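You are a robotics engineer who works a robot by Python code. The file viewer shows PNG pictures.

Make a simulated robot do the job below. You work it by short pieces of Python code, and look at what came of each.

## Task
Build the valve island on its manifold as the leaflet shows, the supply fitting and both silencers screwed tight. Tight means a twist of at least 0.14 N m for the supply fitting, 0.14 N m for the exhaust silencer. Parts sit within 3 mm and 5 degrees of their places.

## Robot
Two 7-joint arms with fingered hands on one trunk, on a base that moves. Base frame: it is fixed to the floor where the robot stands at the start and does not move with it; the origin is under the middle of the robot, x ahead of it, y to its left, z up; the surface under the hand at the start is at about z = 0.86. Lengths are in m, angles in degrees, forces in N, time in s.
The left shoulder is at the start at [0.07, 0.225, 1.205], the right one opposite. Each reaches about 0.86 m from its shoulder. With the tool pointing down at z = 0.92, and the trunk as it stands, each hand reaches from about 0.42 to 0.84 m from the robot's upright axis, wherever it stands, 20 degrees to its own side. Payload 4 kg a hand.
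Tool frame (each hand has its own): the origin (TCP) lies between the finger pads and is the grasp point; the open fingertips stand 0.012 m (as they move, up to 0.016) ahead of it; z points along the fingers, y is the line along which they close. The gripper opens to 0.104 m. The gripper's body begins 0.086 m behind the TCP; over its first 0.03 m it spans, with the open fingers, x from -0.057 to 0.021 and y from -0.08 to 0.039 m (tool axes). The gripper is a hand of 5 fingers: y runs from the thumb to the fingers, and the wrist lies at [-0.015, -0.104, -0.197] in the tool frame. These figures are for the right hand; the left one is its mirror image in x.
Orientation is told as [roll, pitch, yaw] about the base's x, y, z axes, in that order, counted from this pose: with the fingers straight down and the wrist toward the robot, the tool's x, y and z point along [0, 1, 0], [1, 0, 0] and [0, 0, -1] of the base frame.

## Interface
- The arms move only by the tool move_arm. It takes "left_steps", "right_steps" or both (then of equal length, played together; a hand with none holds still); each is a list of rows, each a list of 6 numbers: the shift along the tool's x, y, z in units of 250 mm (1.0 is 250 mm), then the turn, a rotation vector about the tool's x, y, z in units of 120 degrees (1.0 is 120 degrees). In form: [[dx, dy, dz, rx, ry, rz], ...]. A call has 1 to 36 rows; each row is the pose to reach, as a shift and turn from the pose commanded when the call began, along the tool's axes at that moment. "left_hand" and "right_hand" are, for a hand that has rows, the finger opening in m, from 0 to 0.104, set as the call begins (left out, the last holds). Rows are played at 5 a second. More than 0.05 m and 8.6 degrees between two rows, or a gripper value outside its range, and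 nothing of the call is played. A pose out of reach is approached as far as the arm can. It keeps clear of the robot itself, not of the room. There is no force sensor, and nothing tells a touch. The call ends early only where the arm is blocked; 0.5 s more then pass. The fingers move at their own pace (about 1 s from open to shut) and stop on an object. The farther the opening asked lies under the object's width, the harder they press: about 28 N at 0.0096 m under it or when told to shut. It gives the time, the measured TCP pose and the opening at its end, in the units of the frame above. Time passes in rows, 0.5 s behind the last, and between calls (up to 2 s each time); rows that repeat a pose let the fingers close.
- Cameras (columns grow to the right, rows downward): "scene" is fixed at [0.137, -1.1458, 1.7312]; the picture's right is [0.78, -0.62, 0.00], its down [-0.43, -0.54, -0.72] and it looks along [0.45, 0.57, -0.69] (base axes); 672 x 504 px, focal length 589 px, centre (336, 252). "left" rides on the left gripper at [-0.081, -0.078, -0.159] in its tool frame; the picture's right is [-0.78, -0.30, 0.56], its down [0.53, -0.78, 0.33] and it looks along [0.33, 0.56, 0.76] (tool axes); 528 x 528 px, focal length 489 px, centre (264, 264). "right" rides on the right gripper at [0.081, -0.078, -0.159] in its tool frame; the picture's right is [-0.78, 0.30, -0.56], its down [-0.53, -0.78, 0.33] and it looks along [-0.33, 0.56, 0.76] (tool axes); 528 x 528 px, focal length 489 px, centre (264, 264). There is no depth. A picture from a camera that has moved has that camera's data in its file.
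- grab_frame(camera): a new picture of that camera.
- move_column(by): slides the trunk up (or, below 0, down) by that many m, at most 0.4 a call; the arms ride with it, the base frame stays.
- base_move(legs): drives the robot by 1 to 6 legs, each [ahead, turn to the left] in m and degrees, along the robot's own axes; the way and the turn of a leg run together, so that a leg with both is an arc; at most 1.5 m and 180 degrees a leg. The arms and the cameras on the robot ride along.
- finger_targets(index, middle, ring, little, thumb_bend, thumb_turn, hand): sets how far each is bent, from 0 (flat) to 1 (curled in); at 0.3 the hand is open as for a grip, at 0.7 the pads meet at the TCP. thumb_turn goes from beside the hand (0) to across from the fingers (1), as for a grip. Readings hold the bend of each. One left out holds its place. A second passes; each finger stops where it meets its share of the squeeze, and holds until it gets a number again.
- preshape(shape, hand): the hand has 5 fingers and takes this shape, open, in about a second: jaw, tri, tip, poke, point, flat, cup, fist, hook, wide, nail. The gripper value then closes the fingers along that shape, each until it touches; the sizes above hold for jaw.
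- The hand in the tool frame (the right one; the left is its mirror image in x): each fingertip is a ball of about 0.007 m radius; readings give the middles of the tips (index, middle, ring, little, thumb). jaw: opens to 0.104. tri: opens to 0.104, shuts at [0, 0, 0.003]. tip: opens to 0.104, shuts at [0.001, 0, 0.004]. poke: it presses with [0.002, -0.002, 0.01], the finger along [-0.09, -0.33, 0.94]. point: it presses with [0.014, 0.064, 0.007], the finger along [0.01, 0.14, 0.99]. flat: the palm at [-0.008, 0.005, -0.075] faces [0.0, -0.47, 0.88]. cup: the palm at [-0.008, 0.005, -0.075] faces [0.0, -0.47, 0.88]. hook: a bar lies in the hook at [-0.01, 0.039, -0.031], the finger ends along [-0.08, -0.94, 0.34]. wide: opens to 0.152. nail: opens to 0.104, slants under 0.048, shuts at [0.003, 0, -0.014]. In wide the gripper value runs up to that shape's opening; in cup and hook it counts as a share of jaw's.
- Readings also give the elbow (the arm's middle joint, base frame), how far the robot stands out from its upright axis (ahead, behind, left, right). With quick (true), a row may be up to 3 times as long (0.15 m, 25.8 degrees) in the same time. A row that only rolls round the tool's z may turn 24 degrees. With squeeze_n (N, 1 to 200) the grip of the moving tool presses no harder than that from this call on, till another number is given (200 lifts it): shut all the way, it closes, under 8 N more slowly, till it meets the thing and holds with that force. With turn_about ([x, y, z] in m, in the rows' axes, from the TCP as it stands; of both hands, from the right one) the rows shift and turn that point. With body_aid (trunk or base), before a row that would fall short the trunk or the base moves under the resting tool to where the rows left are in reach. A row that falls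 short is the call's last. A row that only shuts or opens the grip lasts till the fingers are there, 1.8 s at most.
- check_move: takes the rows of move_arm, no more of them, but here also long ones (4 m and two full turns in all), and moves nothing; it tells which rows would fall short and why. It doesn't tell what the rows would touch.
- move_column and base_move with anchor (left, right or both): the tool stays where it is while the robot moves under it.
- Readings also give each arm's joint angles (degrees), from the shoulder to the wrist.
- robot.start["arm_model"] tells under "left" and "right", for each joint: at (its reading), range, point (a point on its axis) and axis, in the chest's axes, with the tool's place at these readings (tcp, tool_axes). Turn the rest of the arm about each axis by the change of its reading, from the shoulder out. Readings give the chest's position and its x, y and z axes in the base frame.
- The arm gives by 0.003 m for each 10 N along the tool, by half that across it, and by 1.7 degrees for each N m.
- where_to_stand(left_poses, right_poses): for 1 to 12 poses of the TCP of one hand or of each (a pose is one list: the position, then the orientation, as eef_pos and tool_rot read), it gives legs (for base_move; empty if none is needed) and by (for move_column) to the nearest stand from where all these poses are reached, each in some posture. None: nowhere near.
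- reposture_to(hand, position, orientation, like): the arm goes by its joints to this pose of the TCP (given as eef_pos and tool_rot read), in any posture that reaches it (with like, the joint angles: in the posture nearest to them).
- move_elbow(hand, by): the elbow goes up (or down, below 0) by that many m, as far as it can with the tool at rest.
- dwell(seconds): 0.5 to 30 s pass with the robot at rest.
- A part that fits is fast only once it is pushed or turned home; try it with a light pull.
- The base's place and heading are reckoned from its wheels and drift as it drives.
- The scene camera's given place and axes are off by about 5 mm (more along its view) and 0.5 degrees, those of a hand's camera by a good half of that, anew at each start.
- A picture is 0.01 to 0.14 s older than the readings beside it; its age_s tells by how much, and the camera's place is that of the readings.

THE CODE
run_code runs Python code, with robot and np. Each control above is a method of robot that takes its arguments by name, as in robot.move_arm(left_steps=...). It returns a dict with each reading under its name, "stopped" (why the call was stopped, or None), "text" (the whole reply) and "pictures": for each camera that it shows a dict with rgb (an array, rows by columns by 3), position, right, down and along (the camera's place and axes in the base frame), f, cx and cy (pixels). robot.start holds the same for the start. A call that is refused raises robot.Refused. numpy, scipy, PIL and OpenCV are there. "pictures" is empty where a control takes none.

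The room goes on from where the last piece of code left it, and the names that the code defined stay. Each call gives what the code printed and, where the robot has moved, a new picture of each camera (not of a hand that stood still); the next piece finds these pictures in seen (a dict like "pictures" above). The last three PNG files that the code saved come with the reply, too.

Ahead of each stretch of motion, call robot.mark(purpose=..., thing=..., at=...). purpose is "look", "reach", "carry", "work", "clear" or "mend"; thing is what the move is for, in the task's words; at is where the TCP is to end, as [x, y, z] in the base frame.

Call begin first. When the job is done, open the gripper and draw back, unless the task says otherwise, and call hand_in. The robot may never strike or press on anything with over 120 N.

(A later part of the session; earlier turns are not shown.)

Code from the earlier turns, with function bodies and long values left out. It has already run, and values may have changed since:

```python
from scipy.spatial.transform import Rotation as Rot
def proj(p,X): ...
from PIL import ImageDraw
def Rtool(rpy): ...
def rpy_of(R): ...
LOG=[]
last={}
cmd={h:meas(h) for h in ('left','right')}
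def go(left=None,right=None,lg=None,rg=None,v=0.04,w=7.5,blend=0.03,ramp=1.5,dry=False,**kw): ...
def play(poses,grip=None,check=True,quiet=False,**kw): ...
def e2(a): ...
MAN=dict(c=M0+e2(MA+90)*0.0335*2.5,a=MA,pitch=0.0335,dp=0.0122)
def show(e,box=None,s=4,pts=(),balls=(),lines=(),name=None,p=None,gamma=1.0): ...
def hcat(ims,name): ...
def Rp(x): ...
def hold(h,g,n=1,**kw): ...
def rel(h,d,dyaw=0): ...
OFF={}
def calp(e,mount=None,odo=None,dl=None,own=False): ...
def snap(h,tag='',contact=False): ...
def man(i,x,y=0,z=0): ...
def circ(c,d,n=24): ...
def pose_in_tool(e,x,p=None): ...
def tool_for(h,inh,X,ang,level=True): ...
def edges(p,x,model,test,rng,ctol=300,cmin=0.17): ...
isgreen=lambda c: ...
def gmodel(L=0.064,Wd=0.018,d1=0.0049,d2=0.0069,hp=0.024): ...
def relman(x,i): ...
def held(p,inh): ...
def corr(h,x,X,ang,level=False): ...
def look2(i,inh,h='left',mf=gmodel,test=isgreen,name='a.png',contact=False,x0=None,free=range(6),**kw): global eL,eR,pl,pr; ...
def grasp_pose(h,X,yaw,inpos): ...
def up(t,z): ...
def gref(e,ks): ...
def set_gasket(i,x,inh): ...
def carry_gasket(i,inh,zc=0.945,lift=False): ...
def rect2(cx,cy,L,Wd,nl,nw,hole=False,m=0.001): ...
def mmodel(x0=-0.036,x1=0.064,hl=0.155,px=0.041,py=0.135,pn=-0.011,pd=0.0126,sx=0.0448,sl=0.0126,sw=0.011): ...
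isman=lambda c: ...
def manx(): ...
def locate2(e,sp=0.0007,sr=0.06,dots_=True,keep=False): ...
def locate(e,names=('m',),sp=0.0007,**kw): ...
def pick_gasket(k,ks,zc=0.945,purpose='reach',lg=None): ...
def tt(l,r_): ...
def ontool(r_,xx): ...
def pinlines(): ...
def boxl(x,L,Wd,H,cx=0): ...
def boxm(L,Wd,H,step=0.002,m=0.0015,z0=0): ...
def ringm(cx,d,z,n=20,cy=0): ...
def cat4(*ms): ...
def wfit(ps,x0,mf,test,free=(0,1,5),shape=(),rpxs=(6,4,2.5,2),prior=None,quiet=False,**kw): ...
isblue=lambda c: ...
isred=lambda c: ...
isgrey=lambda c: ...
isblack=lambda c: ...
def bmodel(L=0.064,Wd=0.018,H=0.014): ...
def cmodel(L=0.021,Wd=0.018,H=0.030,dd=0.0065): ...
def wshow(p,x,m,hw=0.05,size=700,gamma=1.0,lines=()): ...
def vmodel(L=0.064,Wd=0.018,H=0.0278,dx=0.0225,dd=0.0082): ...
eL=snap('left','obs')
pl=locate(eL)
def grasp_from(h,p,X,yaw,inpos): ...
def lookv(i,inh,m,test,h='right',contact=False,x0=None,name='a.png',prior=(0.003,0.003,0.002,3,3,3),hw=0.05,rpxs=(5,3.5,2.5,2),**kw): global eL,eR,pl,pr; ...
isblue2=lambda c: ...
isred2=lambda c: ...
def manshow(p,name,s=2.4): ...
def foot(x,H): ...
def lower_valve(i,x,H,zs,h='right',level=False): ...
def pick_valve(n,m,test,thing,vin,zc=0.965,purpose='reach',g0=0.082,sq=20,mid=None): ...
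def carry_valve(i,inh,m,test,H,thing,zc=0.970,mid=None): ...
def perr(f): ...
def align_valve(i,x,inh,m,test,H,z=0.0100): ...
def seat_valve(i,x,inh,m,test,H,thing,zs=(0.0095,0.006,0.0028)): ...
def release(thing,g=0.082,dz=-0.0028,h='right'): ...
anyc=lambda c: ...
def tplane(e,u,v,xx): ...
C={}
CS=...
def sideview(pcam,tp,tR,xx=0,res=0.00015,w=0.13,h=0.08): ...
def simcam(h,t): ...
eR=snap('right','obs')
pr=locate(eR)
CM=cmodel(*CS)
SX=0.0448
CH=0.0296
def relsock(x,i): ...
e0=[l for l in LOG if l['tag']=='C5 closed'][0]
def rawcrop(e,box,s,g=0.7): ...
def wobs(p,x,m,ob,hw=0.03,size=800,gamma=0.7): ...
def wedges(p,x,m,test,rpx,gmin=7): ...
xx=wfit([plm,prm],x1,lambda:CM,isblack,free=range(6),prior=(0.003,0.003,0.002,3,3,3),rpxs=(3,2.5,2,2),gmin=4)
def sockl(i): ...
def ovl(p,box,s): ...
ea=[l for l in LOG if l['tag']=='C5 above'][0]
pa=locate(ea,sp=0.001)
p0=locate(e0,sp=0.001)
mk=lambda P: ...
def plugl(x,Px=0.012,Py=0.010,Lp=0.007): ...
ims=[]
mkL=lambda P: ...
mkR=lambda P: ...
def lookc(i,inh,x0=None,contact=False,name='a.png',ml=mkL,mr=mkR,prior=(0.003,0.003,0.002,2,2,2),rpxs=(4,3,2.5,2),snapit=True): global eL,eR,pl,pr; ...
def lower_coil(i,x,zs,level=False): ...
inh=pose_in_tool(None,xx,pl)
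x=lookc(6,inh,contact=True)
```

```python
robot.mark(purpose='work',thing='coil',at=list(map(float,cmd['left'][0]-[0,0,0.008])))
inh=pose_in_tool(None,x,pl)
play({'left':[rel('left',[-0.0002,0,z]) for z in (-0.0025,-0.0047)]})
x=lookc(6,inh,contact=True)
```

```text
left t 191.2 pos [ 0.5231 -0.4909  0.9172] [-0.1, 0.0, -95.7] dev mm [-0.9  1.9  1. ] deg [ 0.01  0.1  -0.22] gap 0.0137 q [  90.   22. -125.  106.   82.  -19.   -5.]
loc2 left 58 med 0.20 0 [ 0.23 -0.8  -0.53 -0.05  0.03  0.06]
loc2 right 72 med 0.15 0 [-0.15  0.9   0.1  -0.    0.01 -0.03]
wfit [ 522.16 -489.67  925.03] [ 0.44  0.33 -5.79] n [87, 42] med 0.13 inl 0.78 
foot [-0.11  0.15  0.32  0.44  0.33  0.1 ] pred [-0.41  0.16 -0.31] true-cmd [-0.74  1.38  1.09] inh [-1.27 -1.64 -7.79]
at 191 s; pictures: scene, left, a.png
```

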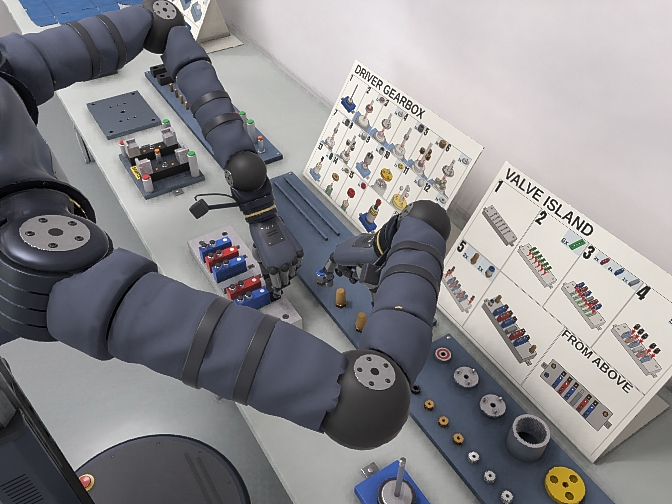

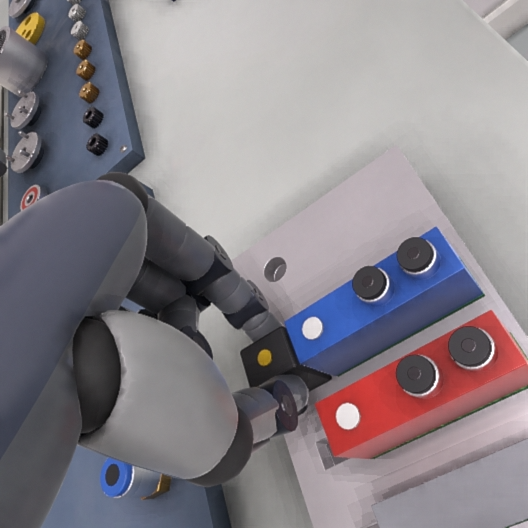

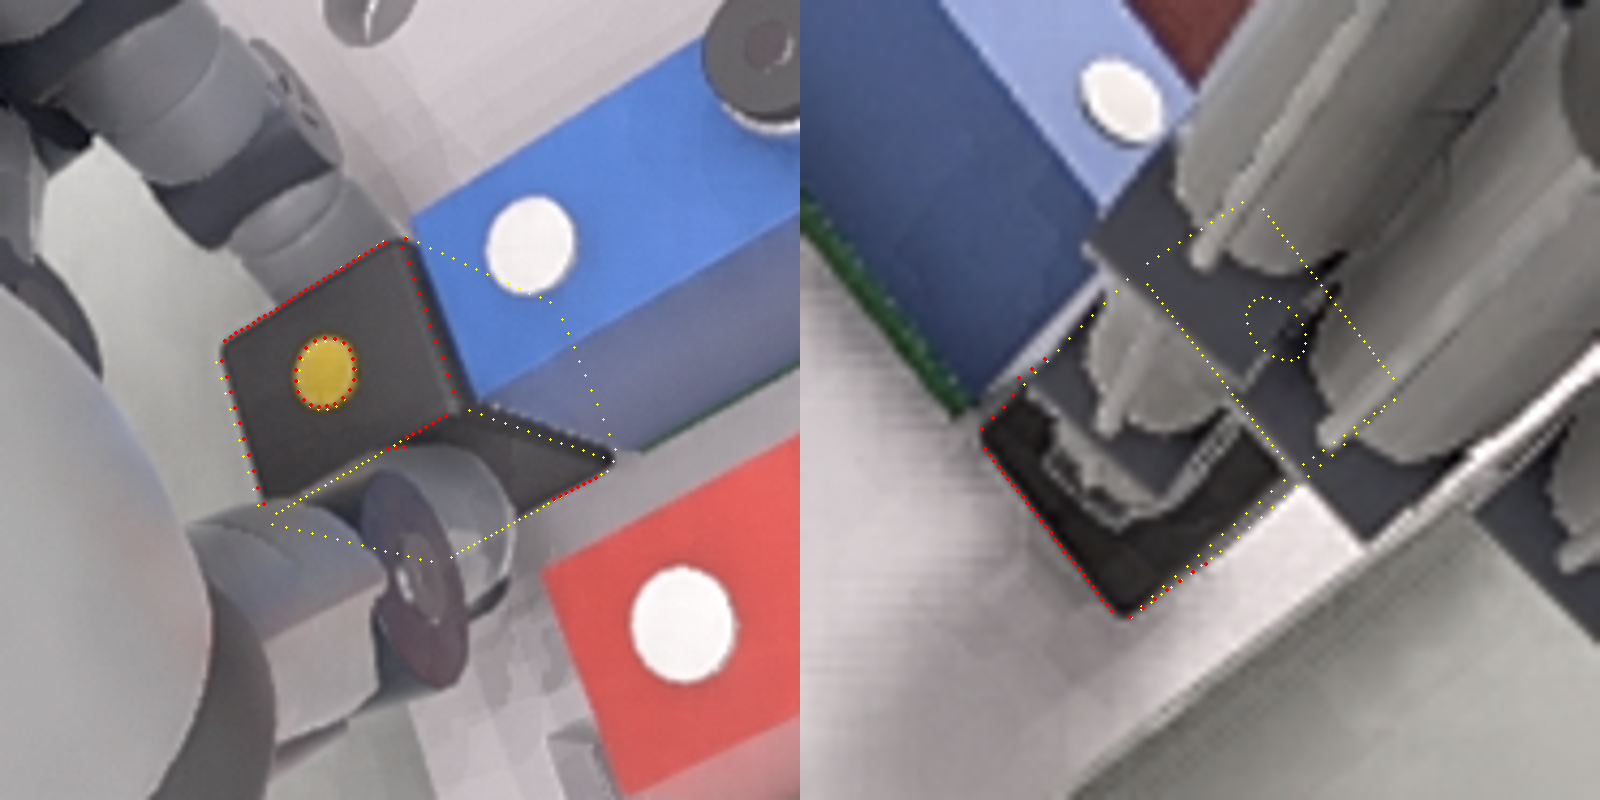

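```python
inh=pose_in_tool(None,x,pl)
play({'left':[rel('left',[0,0,z]) for z in (-0.003,-0.005,-0.005,0.0,0.0033)]})
x=lookc(6,inh,x0=x,contact=True)
```

```text
left t 192.7 pos [ 0.5224 -0.4902  0.919 ] [-0.1, 0.1, -95.7] dev mm [-1.6  2.6 -0.5] deg [ 0.11  0.09 -0.22] gap 0.0136 q [  90.   22. -125.  106.   82.  -20.   -5.]
loc2 left 60 med 0.20 0 [ 0.51 -0.89 -0.58 -0.06  0.03  0.08]
loc2 right 42 med 0.21 0 [ 0.19  0.5   0.78  0.01  0.   -0.02]
wfit [ 522.49 -489.63  925.11] [ 0.23  0.26 -5.83] n [87, 42] med 0.12 inl 0.78 
foot [0.26 0.12 0.39 0.23 0.26 0.05] pred [-0.11  0.15  0.32] true-cmd [-0.52  1.2  -1.55] inh [-1.18 -1.89 -7.2 ]
at 193 s; pictures: scene, a.png
```

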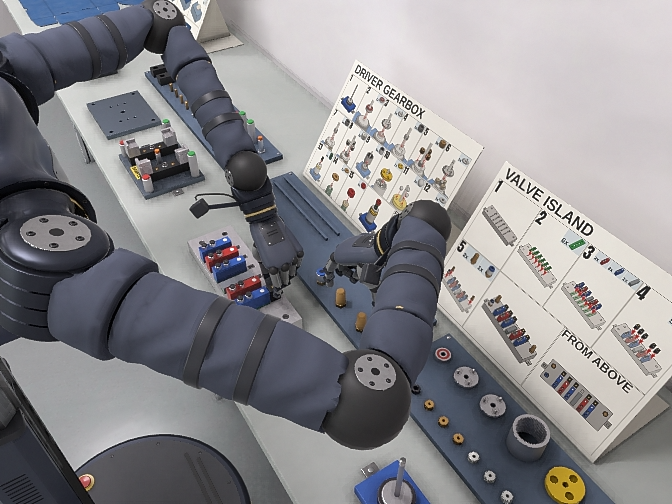

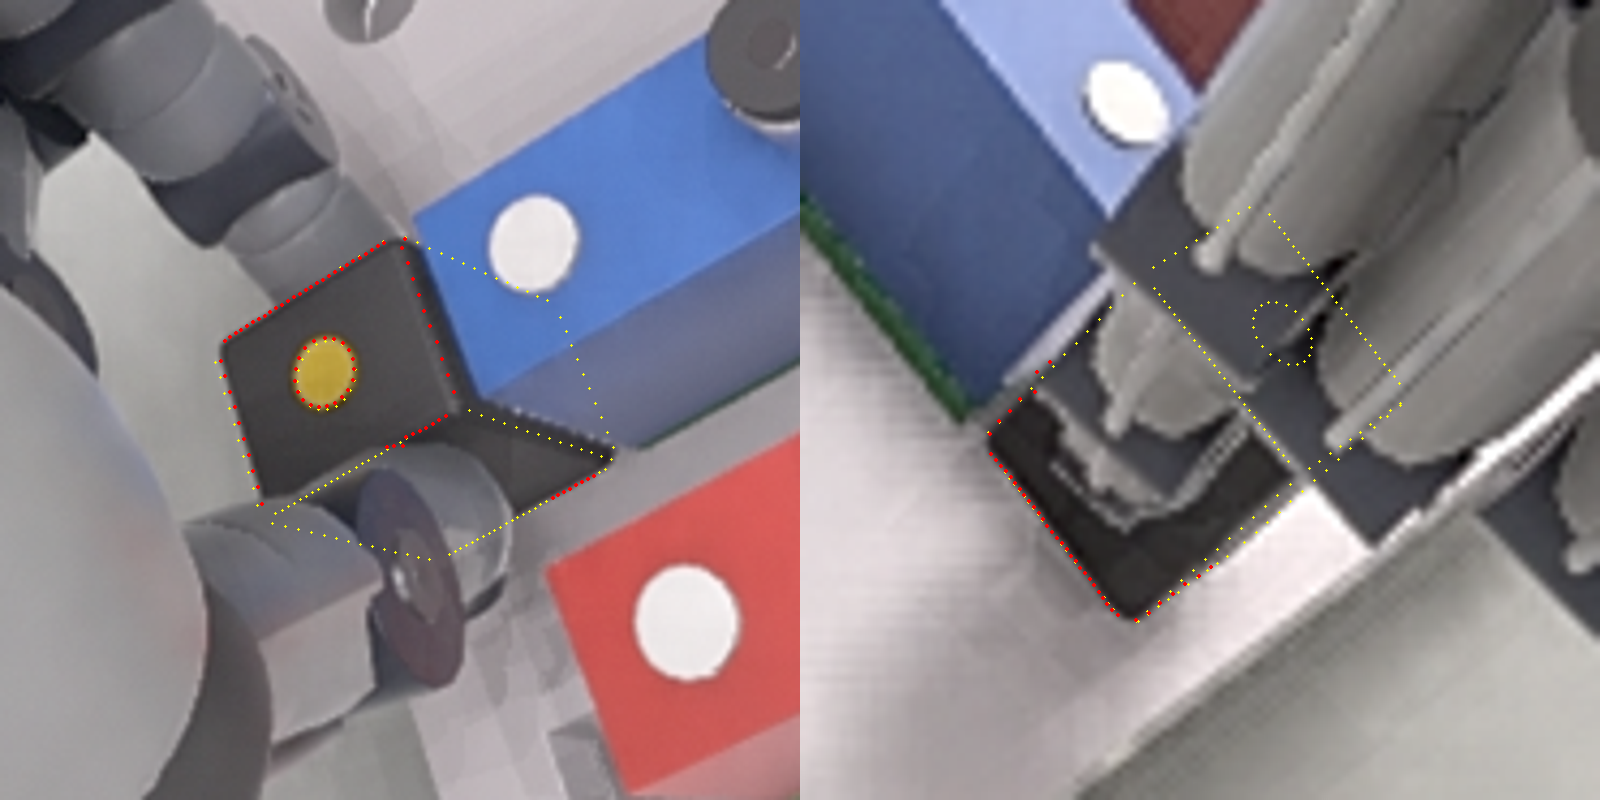

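```python
KSEAT={6:x}
def Rtilt(yaw,th): return Rot.from_rotvec(-np.radians(th)*e2(yaw+90)).as_matrix()@Rtool([0,0,yaw])
def coil_grasp(X,th,depth,off=None):
    R=Rtilt(-95.7,th);inpos=np.array([-0.0005,-0.00065,0.0036])+depth*(R.T@[0,0,1.])
    return (np.array(X)-R@inpos-(OFF['left'] if off is None else off),R)
t=coil_grasp(C[1][:3],10,0.0076);print(t,rpy_of(t[1]),e2(0))
release('coil',g=0.027,dz=-0.0027,h='left')
wp=[up(cmd['left'],0.962),up(t,0.962),up(t,0.928)]
print(go(left=wp,v=0.04,blend=0.025,dry=True)['text'])
robot.mark(purpose='reach',thing='coil',at=list(map(float,t[0])))
go(left=wp,v=0.04,blend=0.025)
e=snap('left','C1 above');p=calp(e);p['mask']=mk
x=wfit(p,C[1],lambda:CM,isblack,free=(0,1,5),rpxs=(6,4,2.5,2),gmin=4)
print('d',(x-C[1])[:3]*1e3, 'tp-cp',(p['tp']-e['cp'])*1e3, last['left_fingertips'][0],last['left_fingertips'][4])
wshow(p,x,CM,hw=0.06,size=800,gamma=0.75).save('a.png')
```

```text
(array([ 0.6633, -0.1801,  0.9015]), array([[ 0.9951, -0.0978, -0.0172],
       [-0.0993, -0.9799, -0.1728],
       [-0.    ,  0.1736, -0.9848]])) [  0.  -10.  -95.7] [1. 0. 0.]
left t 193.6 pos [ 0.5237 -0.4915  0.9179] [-0.1, -0.1, -95.7] dev mm [-0.3  1.3  1.1] deg [-0.09  0.11 -0.22] gap 0.0253 q [  90.   22. -125.  106.   82.  -19.   -5.]
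every row is in reach
left fingertips at the last pose, as now bent (base frame): [[0.66, -0.197, 0.928], [0.672, -0.167, 0.984], [0.69, -0.166, 0.992], [0.702, -0.165, 0.996], [0.664, -0.16, 0.923]]
left t 196.5 pos [ 0.663  -0.1786  0.9303] [-0.2, -9.9, -95.6] dev mm [-0.3  1.5  2.3] deg [0.12 0.19 0.07] gap 0.0294 q [  73.   59. -100.   75.  141.  -60. -100.]
wfit [ 662.99 -179.55  906.53] [ 0.    0.   -4.88] n [123] med 0.16 inl 0.75 
d [ 0.5922 -0.7725  0.    ] tp-cp [-0.3415  1.5741  1.101 ] [0.0, 0.0217, 0.0046] [0.0001, -0.0217, 0.0034]
at 196 s; pictures: scene, left, a.png
```

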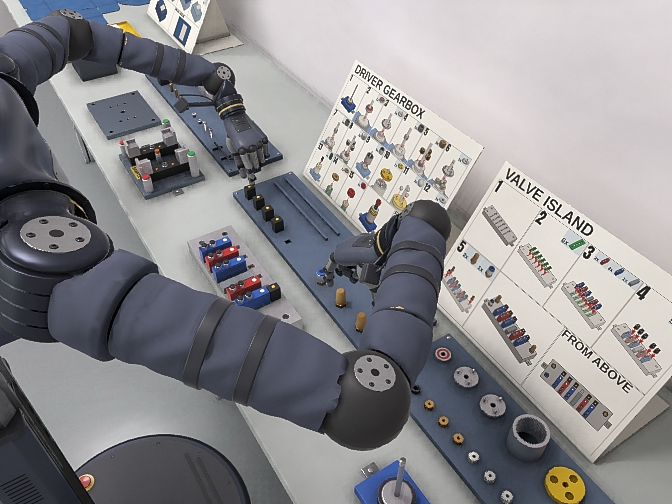

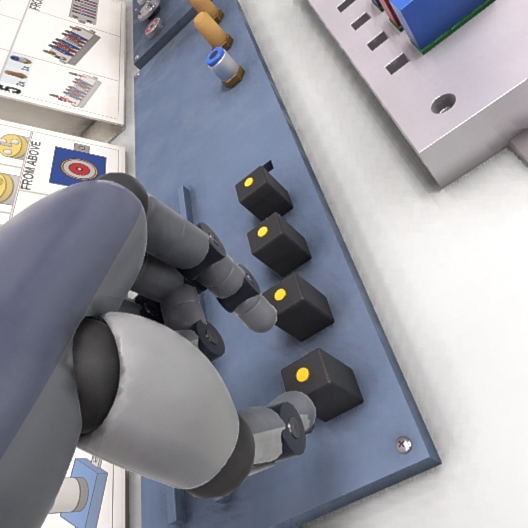

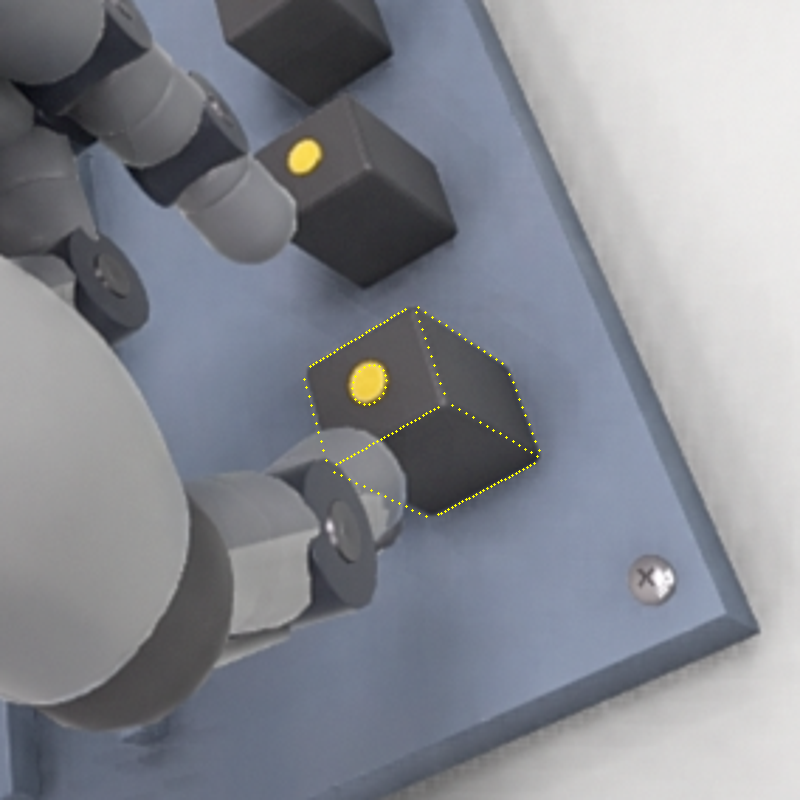

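```python
def take_coil(k,X,th,depth,off):
    t=coil_grasp(X,th,depth,off)
    go(left=[t],v=0.02)
    hold('left',0,n=4,squeeze_n=20)
    e=snap('left','C%d closed'%k);p=calp(e);p['mask']=mk
    x=wfit(p,np.r_[X,0,0,-5.8],lambda:CM,isblack,free=(0,1,3,4,5),rpxs=(6,4,2.5,2),gmin=4,prior=(0.003,0.003,0.002,3,3,3))
    d=(x[:3]-p['position']);x[:3]-=d/abs(d[2])*0.0016   # same bias as seen on the first coil
    inh=pose_in_tool(e,x,p)
    print('inh',inh[0]*1e3,last['left_fingertips'][0],last['left_fingertips'][4])
    wobs(p,x,CM,wfit.ob[0],hw=0.04).save('a.png');return inh
inh=take_coil(1,x[:3]+[-0.0004,0.0004,0],10,0.0074,p['tp']-e['cp'])
```

```text
left t 197.5 pos [ 0.6615 -0.1795  0.9023] [-0.2, -9.9, -95.6] dev mm [-1.9  1.3  0.6] deg [0.12 0.19 0.07] gap 0.0294 q [  69.   57.  -99.   72.  142.  -59. -102.]
left t 199.6 pos [ 0.6614 -0.1792  0.9022] [-0.2, -9.8, -95.6] dev mm [-2.   1.6  0.5] deg [0.22 0.18 0.07] gap 0.0136 q [  69.   57.  -99.   72.  142.  -59. -102.]
wfit [ 662.81 -177.44  906.53] [-3.03  0.1  -5.99] n [123] med 0.20 inl 0.70 
inh [-1.0451 -2.2425 -5.8839] [-0.0005, 0.0111, 0.0028] [0.0, -0.0157, 0.0027]
at 200 s; pictures: scene, left, a.png
```

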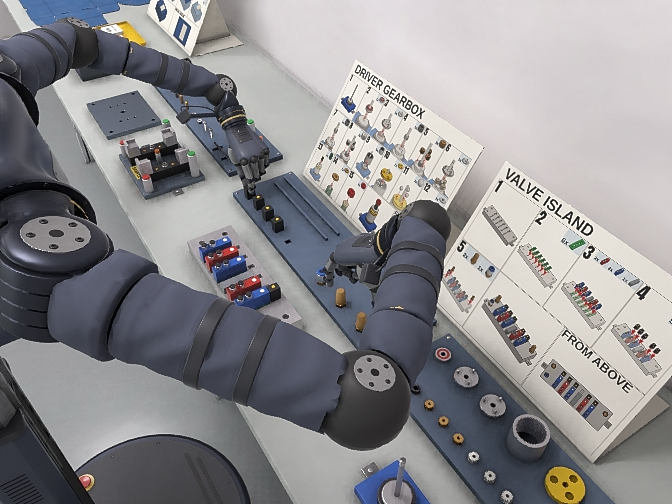

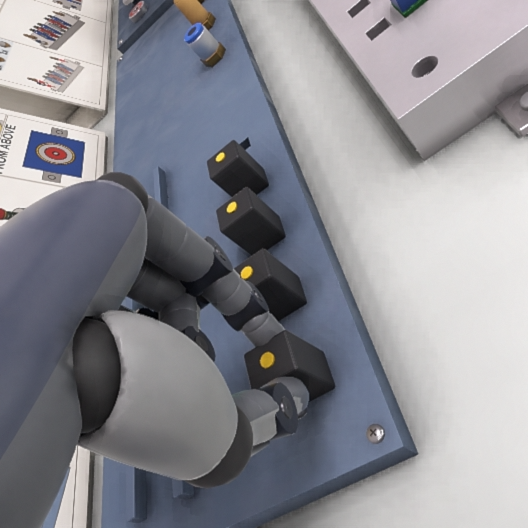

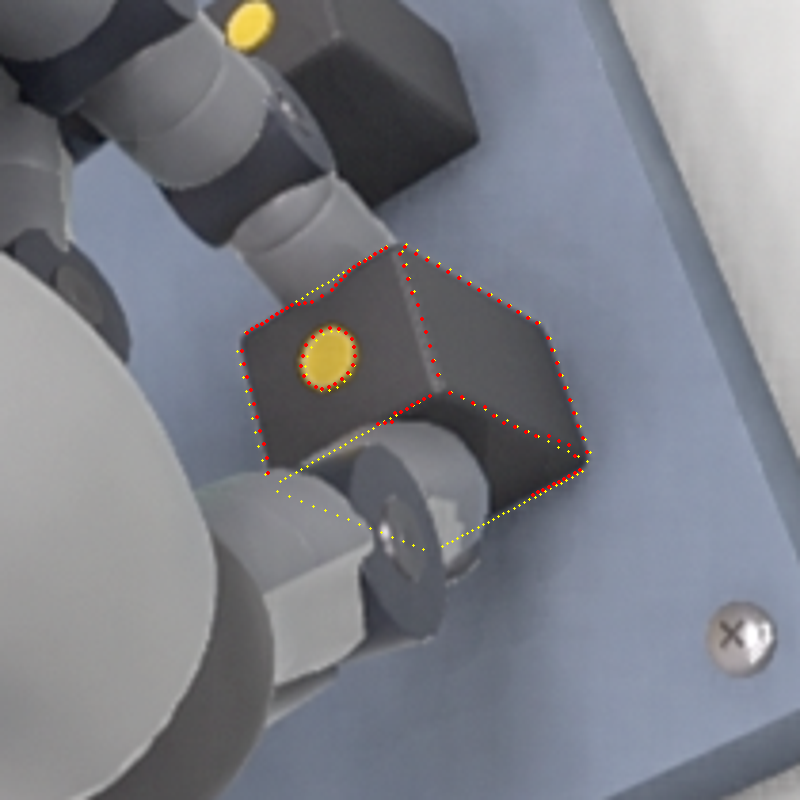

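```python
robot.mark(purpose='carry',thing='coil',at=list(map(float,man(5,SX,0,0.025))))
go(left=[up(cmd['left'],0.922)],v=0.012)
e=snap('left','C1 lifted');p=calp(e);p['mask']=mk
x0=held(p,inh)
x=wfit(p,x0,lambda:CM,isblack,free=(0,1,3,4,5),rpxs=(6,4,2.5,2),gmin=4,prior=(0.003,0.003,0.002,5,5,5));print(x0)
inh=pose_in_tool(e,x,p);print(inh[0]*1e3)
wobs(p,x,CM,wfit.ob[0],hw=0.04).save('a.png')
```

```text
left t 200.9 pos [ 0.6633 -0.1791  0.9223] [-0.2, -9.8, -95.6] dev mm [-0.1  1.7  0.3] deg [0.22 0.18 0.07] gap 0.0136 q [  71.   58.  -99.   74.  140.  -60. -100.]
wfit [ 662.58 -176.11  928.37] [-3.05 -0.2  -5.51] n [122] med 0.34 inl 0.66 
[ 0.6626 -0.1761  0.9284 -3.033   0.121  -6.0039]
[-1.0166 -2.2417 -5.8838]
at 201 s; pictures: scene, left, a.png
```

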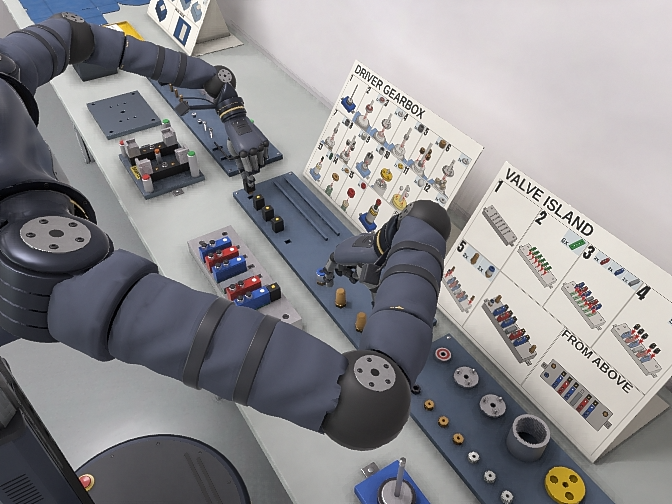

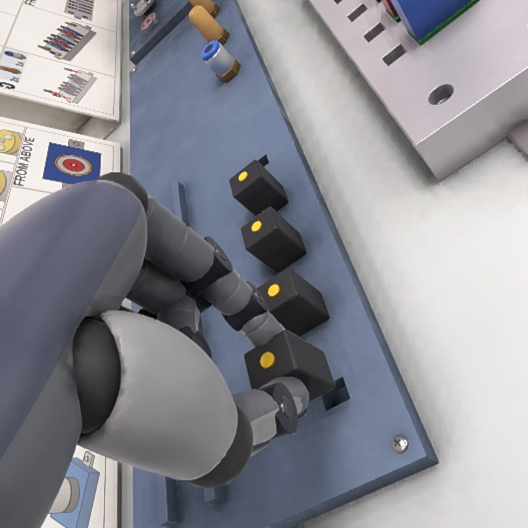

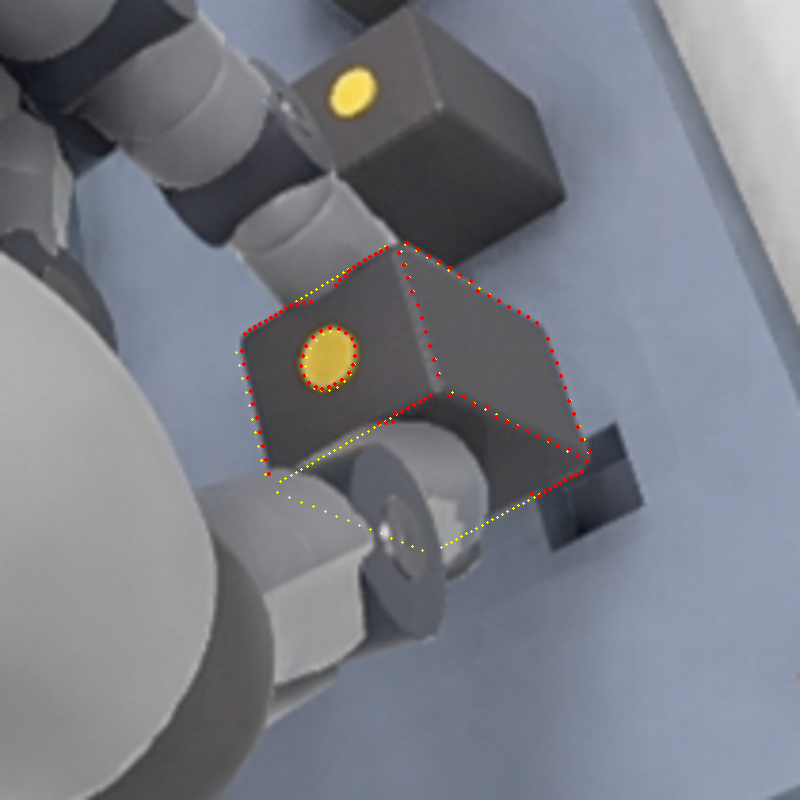

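```python
mkL2=lambda P:mkL(P)&~((P[:,1]<-0.008)&(P[:,2]>-0.001)&(np.abs(P[:,0])<0.005))
def carry_coil(i,inh,zc=0.953,zf=0.022,level=True):
    t=tool_for('left',inh,man(i,SX+0.0015,0,zf+CH),MAN['a'],level)
    go(left=[up(cmd['left'],zc),up(t,zc),t],v=0.04,blend=0.012)
    return lookc(i,inh,ml=lambda P:mkL2(P)|((P[:,0]<-0.008)&(P[:,2]>-0.014)&(P[:,1]<0)))
x=carry_coil(5,inh)
```

```text
left t 203.6 pos [ 0.5284 -0.4602  0.941 ] [-0.3, -7.0, -96.0] dev mm [0.3 0.9 0.9] deg [-0.21 -0.02 -0.07] gap 0.0136 q [  91.   31. -127.  110.  103.  -14.  -31.]
loc2 left 72 med 0.21 0 [-0.07 -1.15 -0.63 -0.04  0.01 -0.  ]
loc2 right 88 med 0.12 0 [ 0.07  1.53  0.46 -0.06  0.01 -0.02]
wfit [ 527.56 -458.26  945.51] [-1.12  0.46 -5.87] n [81, 42] med 0.25 inl 0.72 
foot [ 1.98 -1.92 20.8  -1.12  0.46  0.01] pred [ 1.91 -1.2  21.16] true-cmd [-0.14  0.09  0.23] inh [-0.72 -2.03 -5.48]
at 204 s; pictures: scene, left, a.png
```

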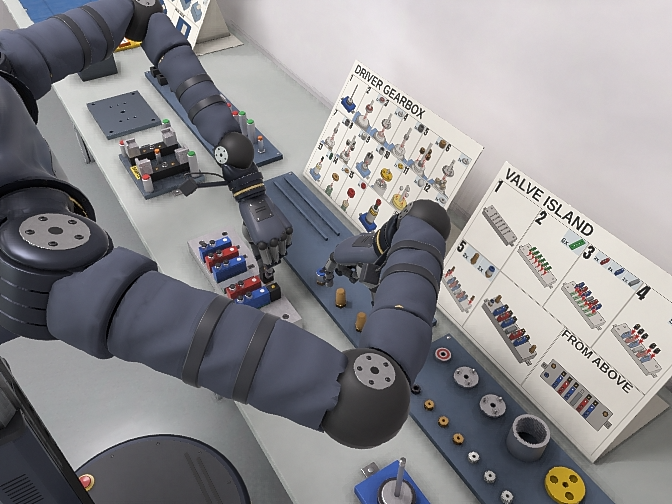

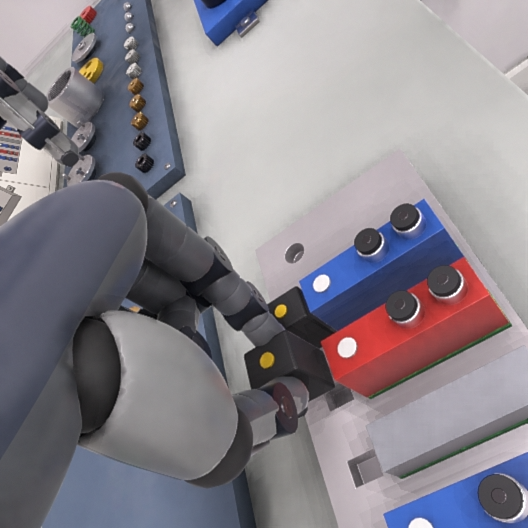

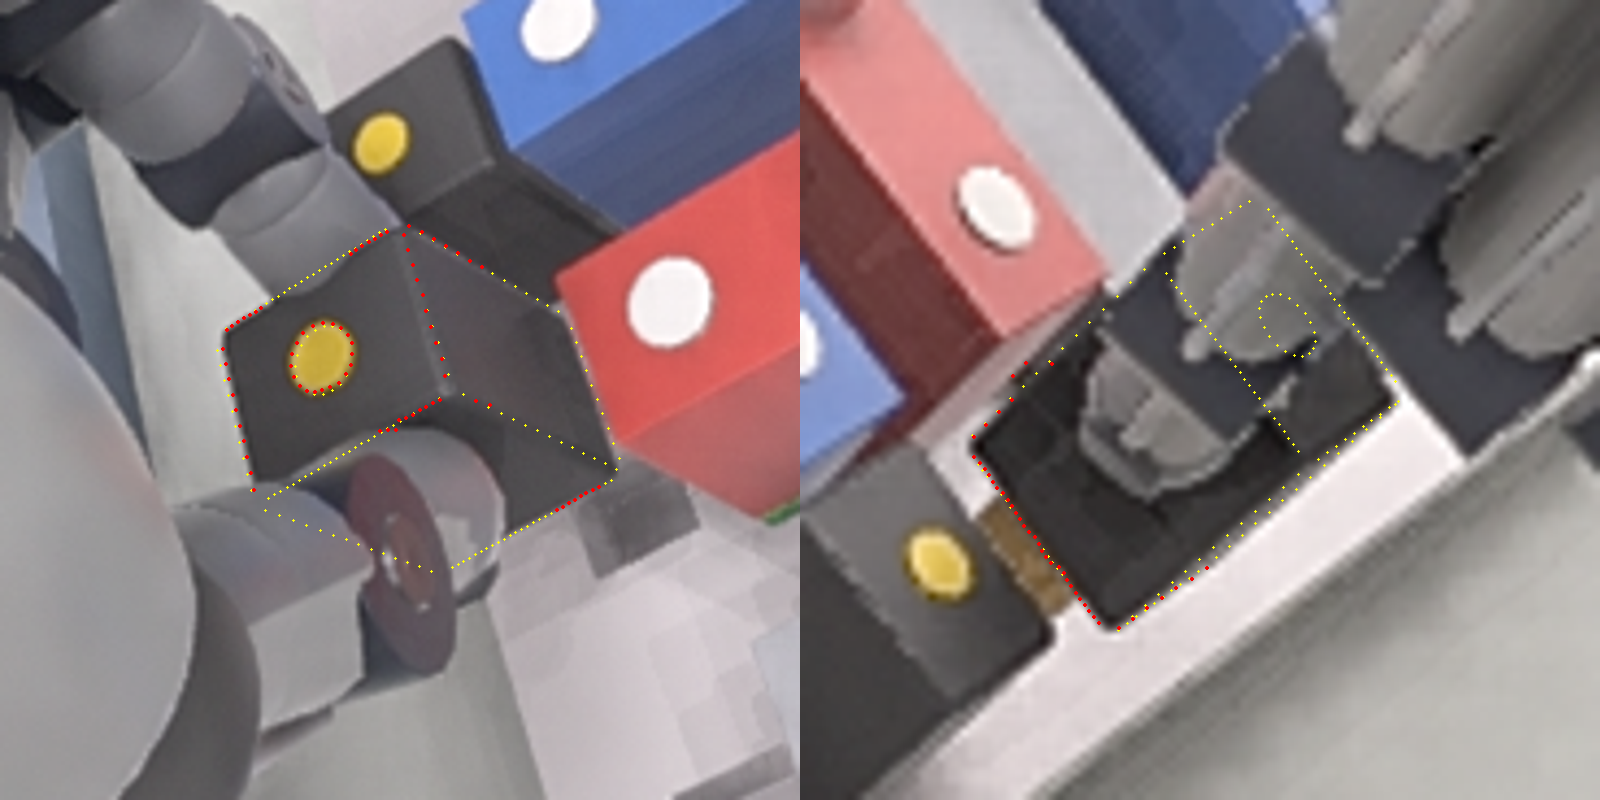

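```python
e1=[l for l in LOG if l['tag']=='C1 lifted'][0]
def cmpin(ea,eb,name='b.png'):
    b=(232,315,347,430);i0=rawcrop(ea,b,7);i1=rawcrop(eb,b,7)
    for im in (i0,i1):
        d=ImageDraw.Draw(im,'RGBA')
        for k in range(0,805,70): d.line([k,0,k,805],fill=(255,255,0,70));d.line([0,k,805,k],fill=(255,255,0,70))
    hcat([i0,i1],name)
cmpin(e1,eL)
mkT=lambda P:mk(P)&~((P[:,1]<-0.008)&(P[:,2]>-0.001)&(np.abs(P[:,0])<0.005))
q=dict(pl);q['rgb']=e1['rgb'];q['mask']=mkT
xx=wfit([q,pr],x,lambda:CM,isblack,free=range(6),prior=(0.003,0.003,0.002,3,3,3),rpxs=(3,2.5,2,2),gmin=4);print(relsock(xx,5),pose_in_tool(None,xx,pl)[0]*1e3)
```

```text
wfit [ 527.52 -458.39  945.32] [-0.05  0.09 -6.23] n [112, 42] med 0.23 inl 0.74 
[ 2.15 -1.5  20.6  -0.05  0.09 -0.34] [-0.7335 -1.9161 -5.2763]
at 204 s; pictures: b.png
```

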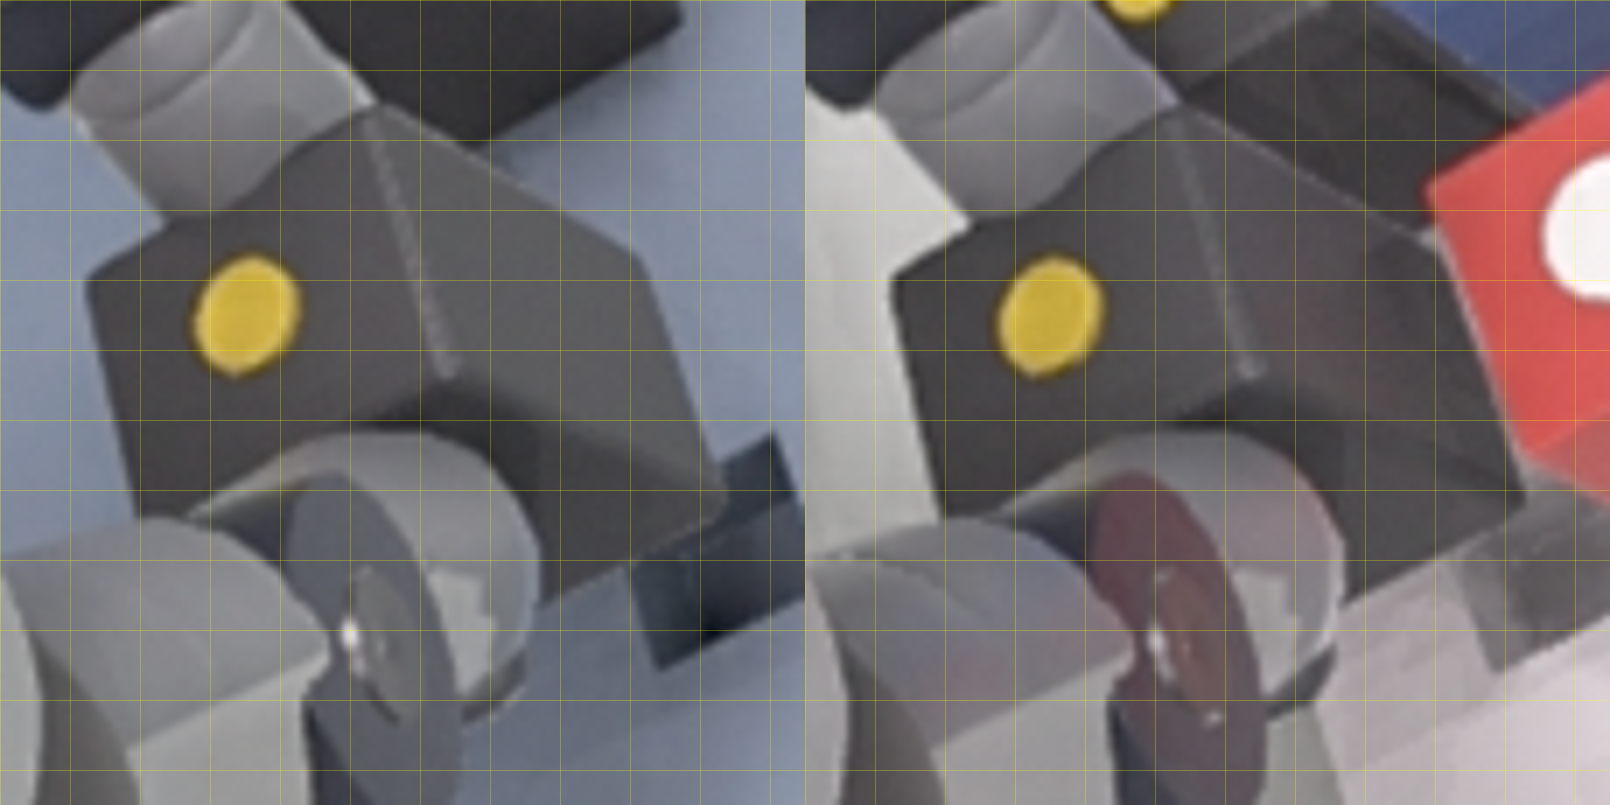

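```python
inh=pose_in_tool(None,x,pl)
lower_coil(5,x,(0.017,0.012,0.008,0.0045))
def lookl(i,inh,x0=None,contact=True,name='a.png',useR=None):
    """left camera only (depth from the known place in the hand), right picture for the eye"""
    global eL,eR,pl,pr
    eL=snap('left','K%d'%i,contact);eR=snap('right','K%d'%i)
    pl=locate(eL,sp=0.002 if contact else 0.001);pr=locate(eR,sp=0.001);pl['mask']=mkL2
    if x0 is None: x0=held(pl,inh)
    x=wfit([pl],x0,lambda:CM,isblack,free=(0,1,3,4,5),prior=(0.003,0.003,0.002,1.5,1.5,1.5),rpxs=(4,3,2.5,2),gmin=4)
    print('foot',relsock(x,i),'pred',relsock(x0,i),'true-cmd',np.round((pl['tp']-pl['cp'])*1e3,2),'inh',np.round(pose_in_tool(None,x,pl)[0]*1e3,2))
    hcat([wobs(pl,x,CM,wfit.ob[0],hw=0.035),wobs(pr,x,CM,([],[]),hw=0.035)],name);return x
x=lookl(5,inh)
```

```text
left t 204.7 pos [ 0.5263 -0.4581  0.9257] [-0.3, -7.0, -96.0] dev mm [-0.   0.9  1.9] deg [-0.21 -0.02 -0.05] gap 0.0136 q [  89.   31. -127.  109.  102.  -13.  -32.]
loc2 left 65 med 0.23 0 [-0.51 -0.86 -0.61 -0.06  0.01 -0.01]
loc2 right 88 med 0.13 0 [-0.12  0.68  0.28 -0.02  0.01  0.02]
wfit [ 525.71 -456.1   930.16] [-1.06  2.06 -7.11] n [76] med 0.19 inl 0.78 
foot [-0.92  0.09  5.47 -1.06  2.06 -1.22] pred [ 0.08  0.01  5.45 -1.15  0.41  0.05] true-cmd [-0.08  0.1   1.18] inh [-0.86 -2.04 -5.48]
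at 205 s; pictures: scene, left, a.png
```

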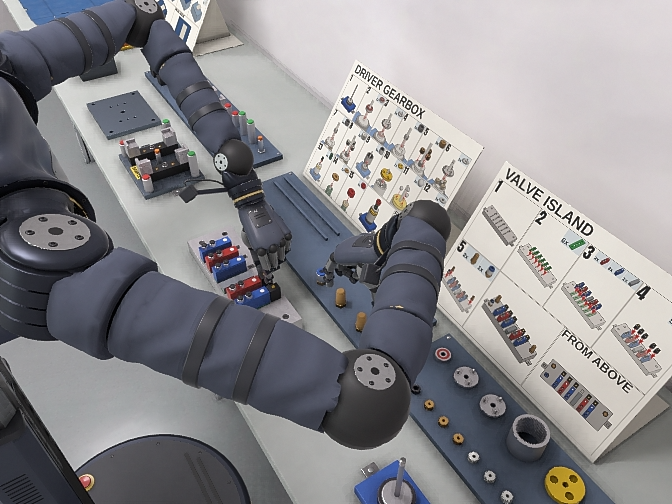

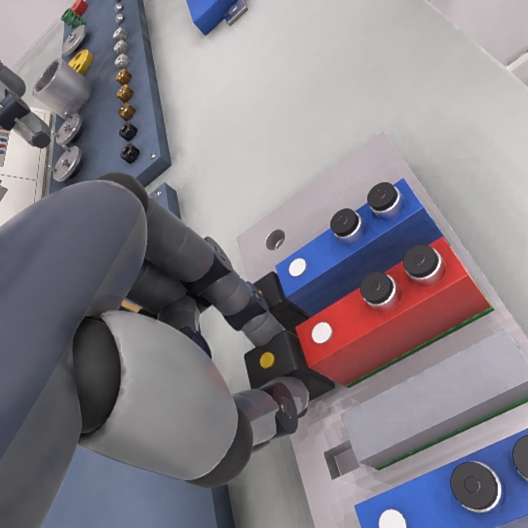

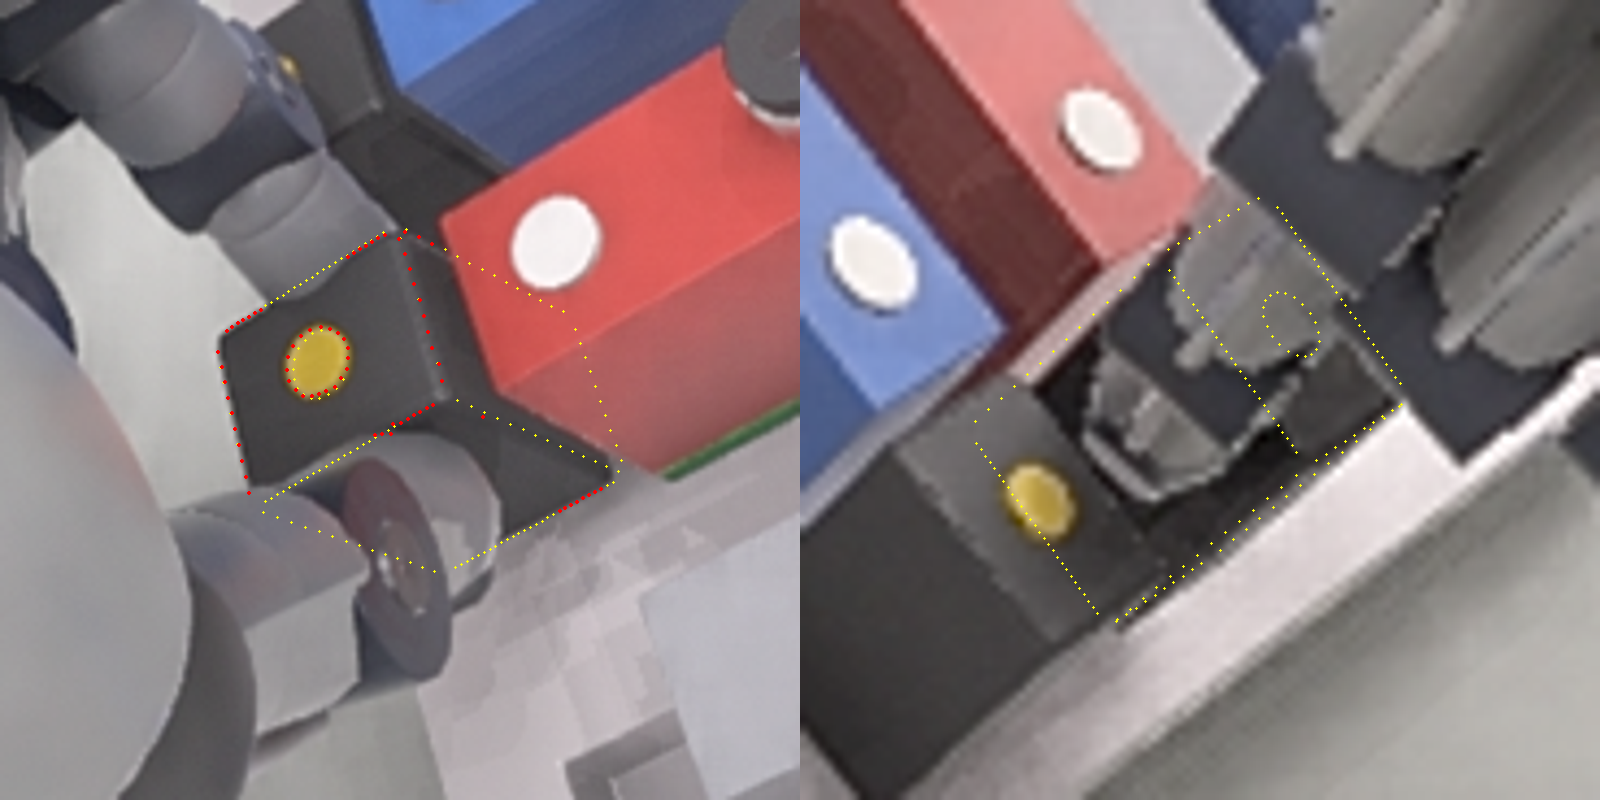

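```python
robot.mark(purpose='work',thing='coil',at=list(map(float,cmd['left'][0]-[0,0,0.008])))
e2_=eL
play({'left':[rel('left',[0,0,z]) for z in (-0.0028,-0.0054)]})
x=lookl(5,inh);cmpin(e2_,eL)
```

```text
left t 205.4 pos [ 0.525  -0.459   0.9207] [-0.3, -7.0, -96.0] dev mm [-1.3 -0.   2.3] deg [-0.21 -0.02 -0.05] gap 0.0136 q [  88.   31. -127.  108.  102.  -13.  -32.]
loc2 left 66 med 0.21 0 [-0.05 -0.53 -0.24 -0.05  0.01 -0.01]
loc2 right 88 med 0.14 0 [-0.02  0.68  0.47 -0.02  0.   -0.04]
wfit [ 525.43 -456.05  925.31] [-1.07  2.25 -7.29] n [72] med 0.17 inl 0.79 
foot [-1.3   0.12  0.62 -1.07  2.25 -1.4 ] pred [-0.24  0.04  0.6  -1.15  0.45  0.02] true-cmd [-0.38  0.16  1.73] inh [-0.84 -2.04 -5.48]
at 205 s; pictures: scene, left, a.png, b.png
```

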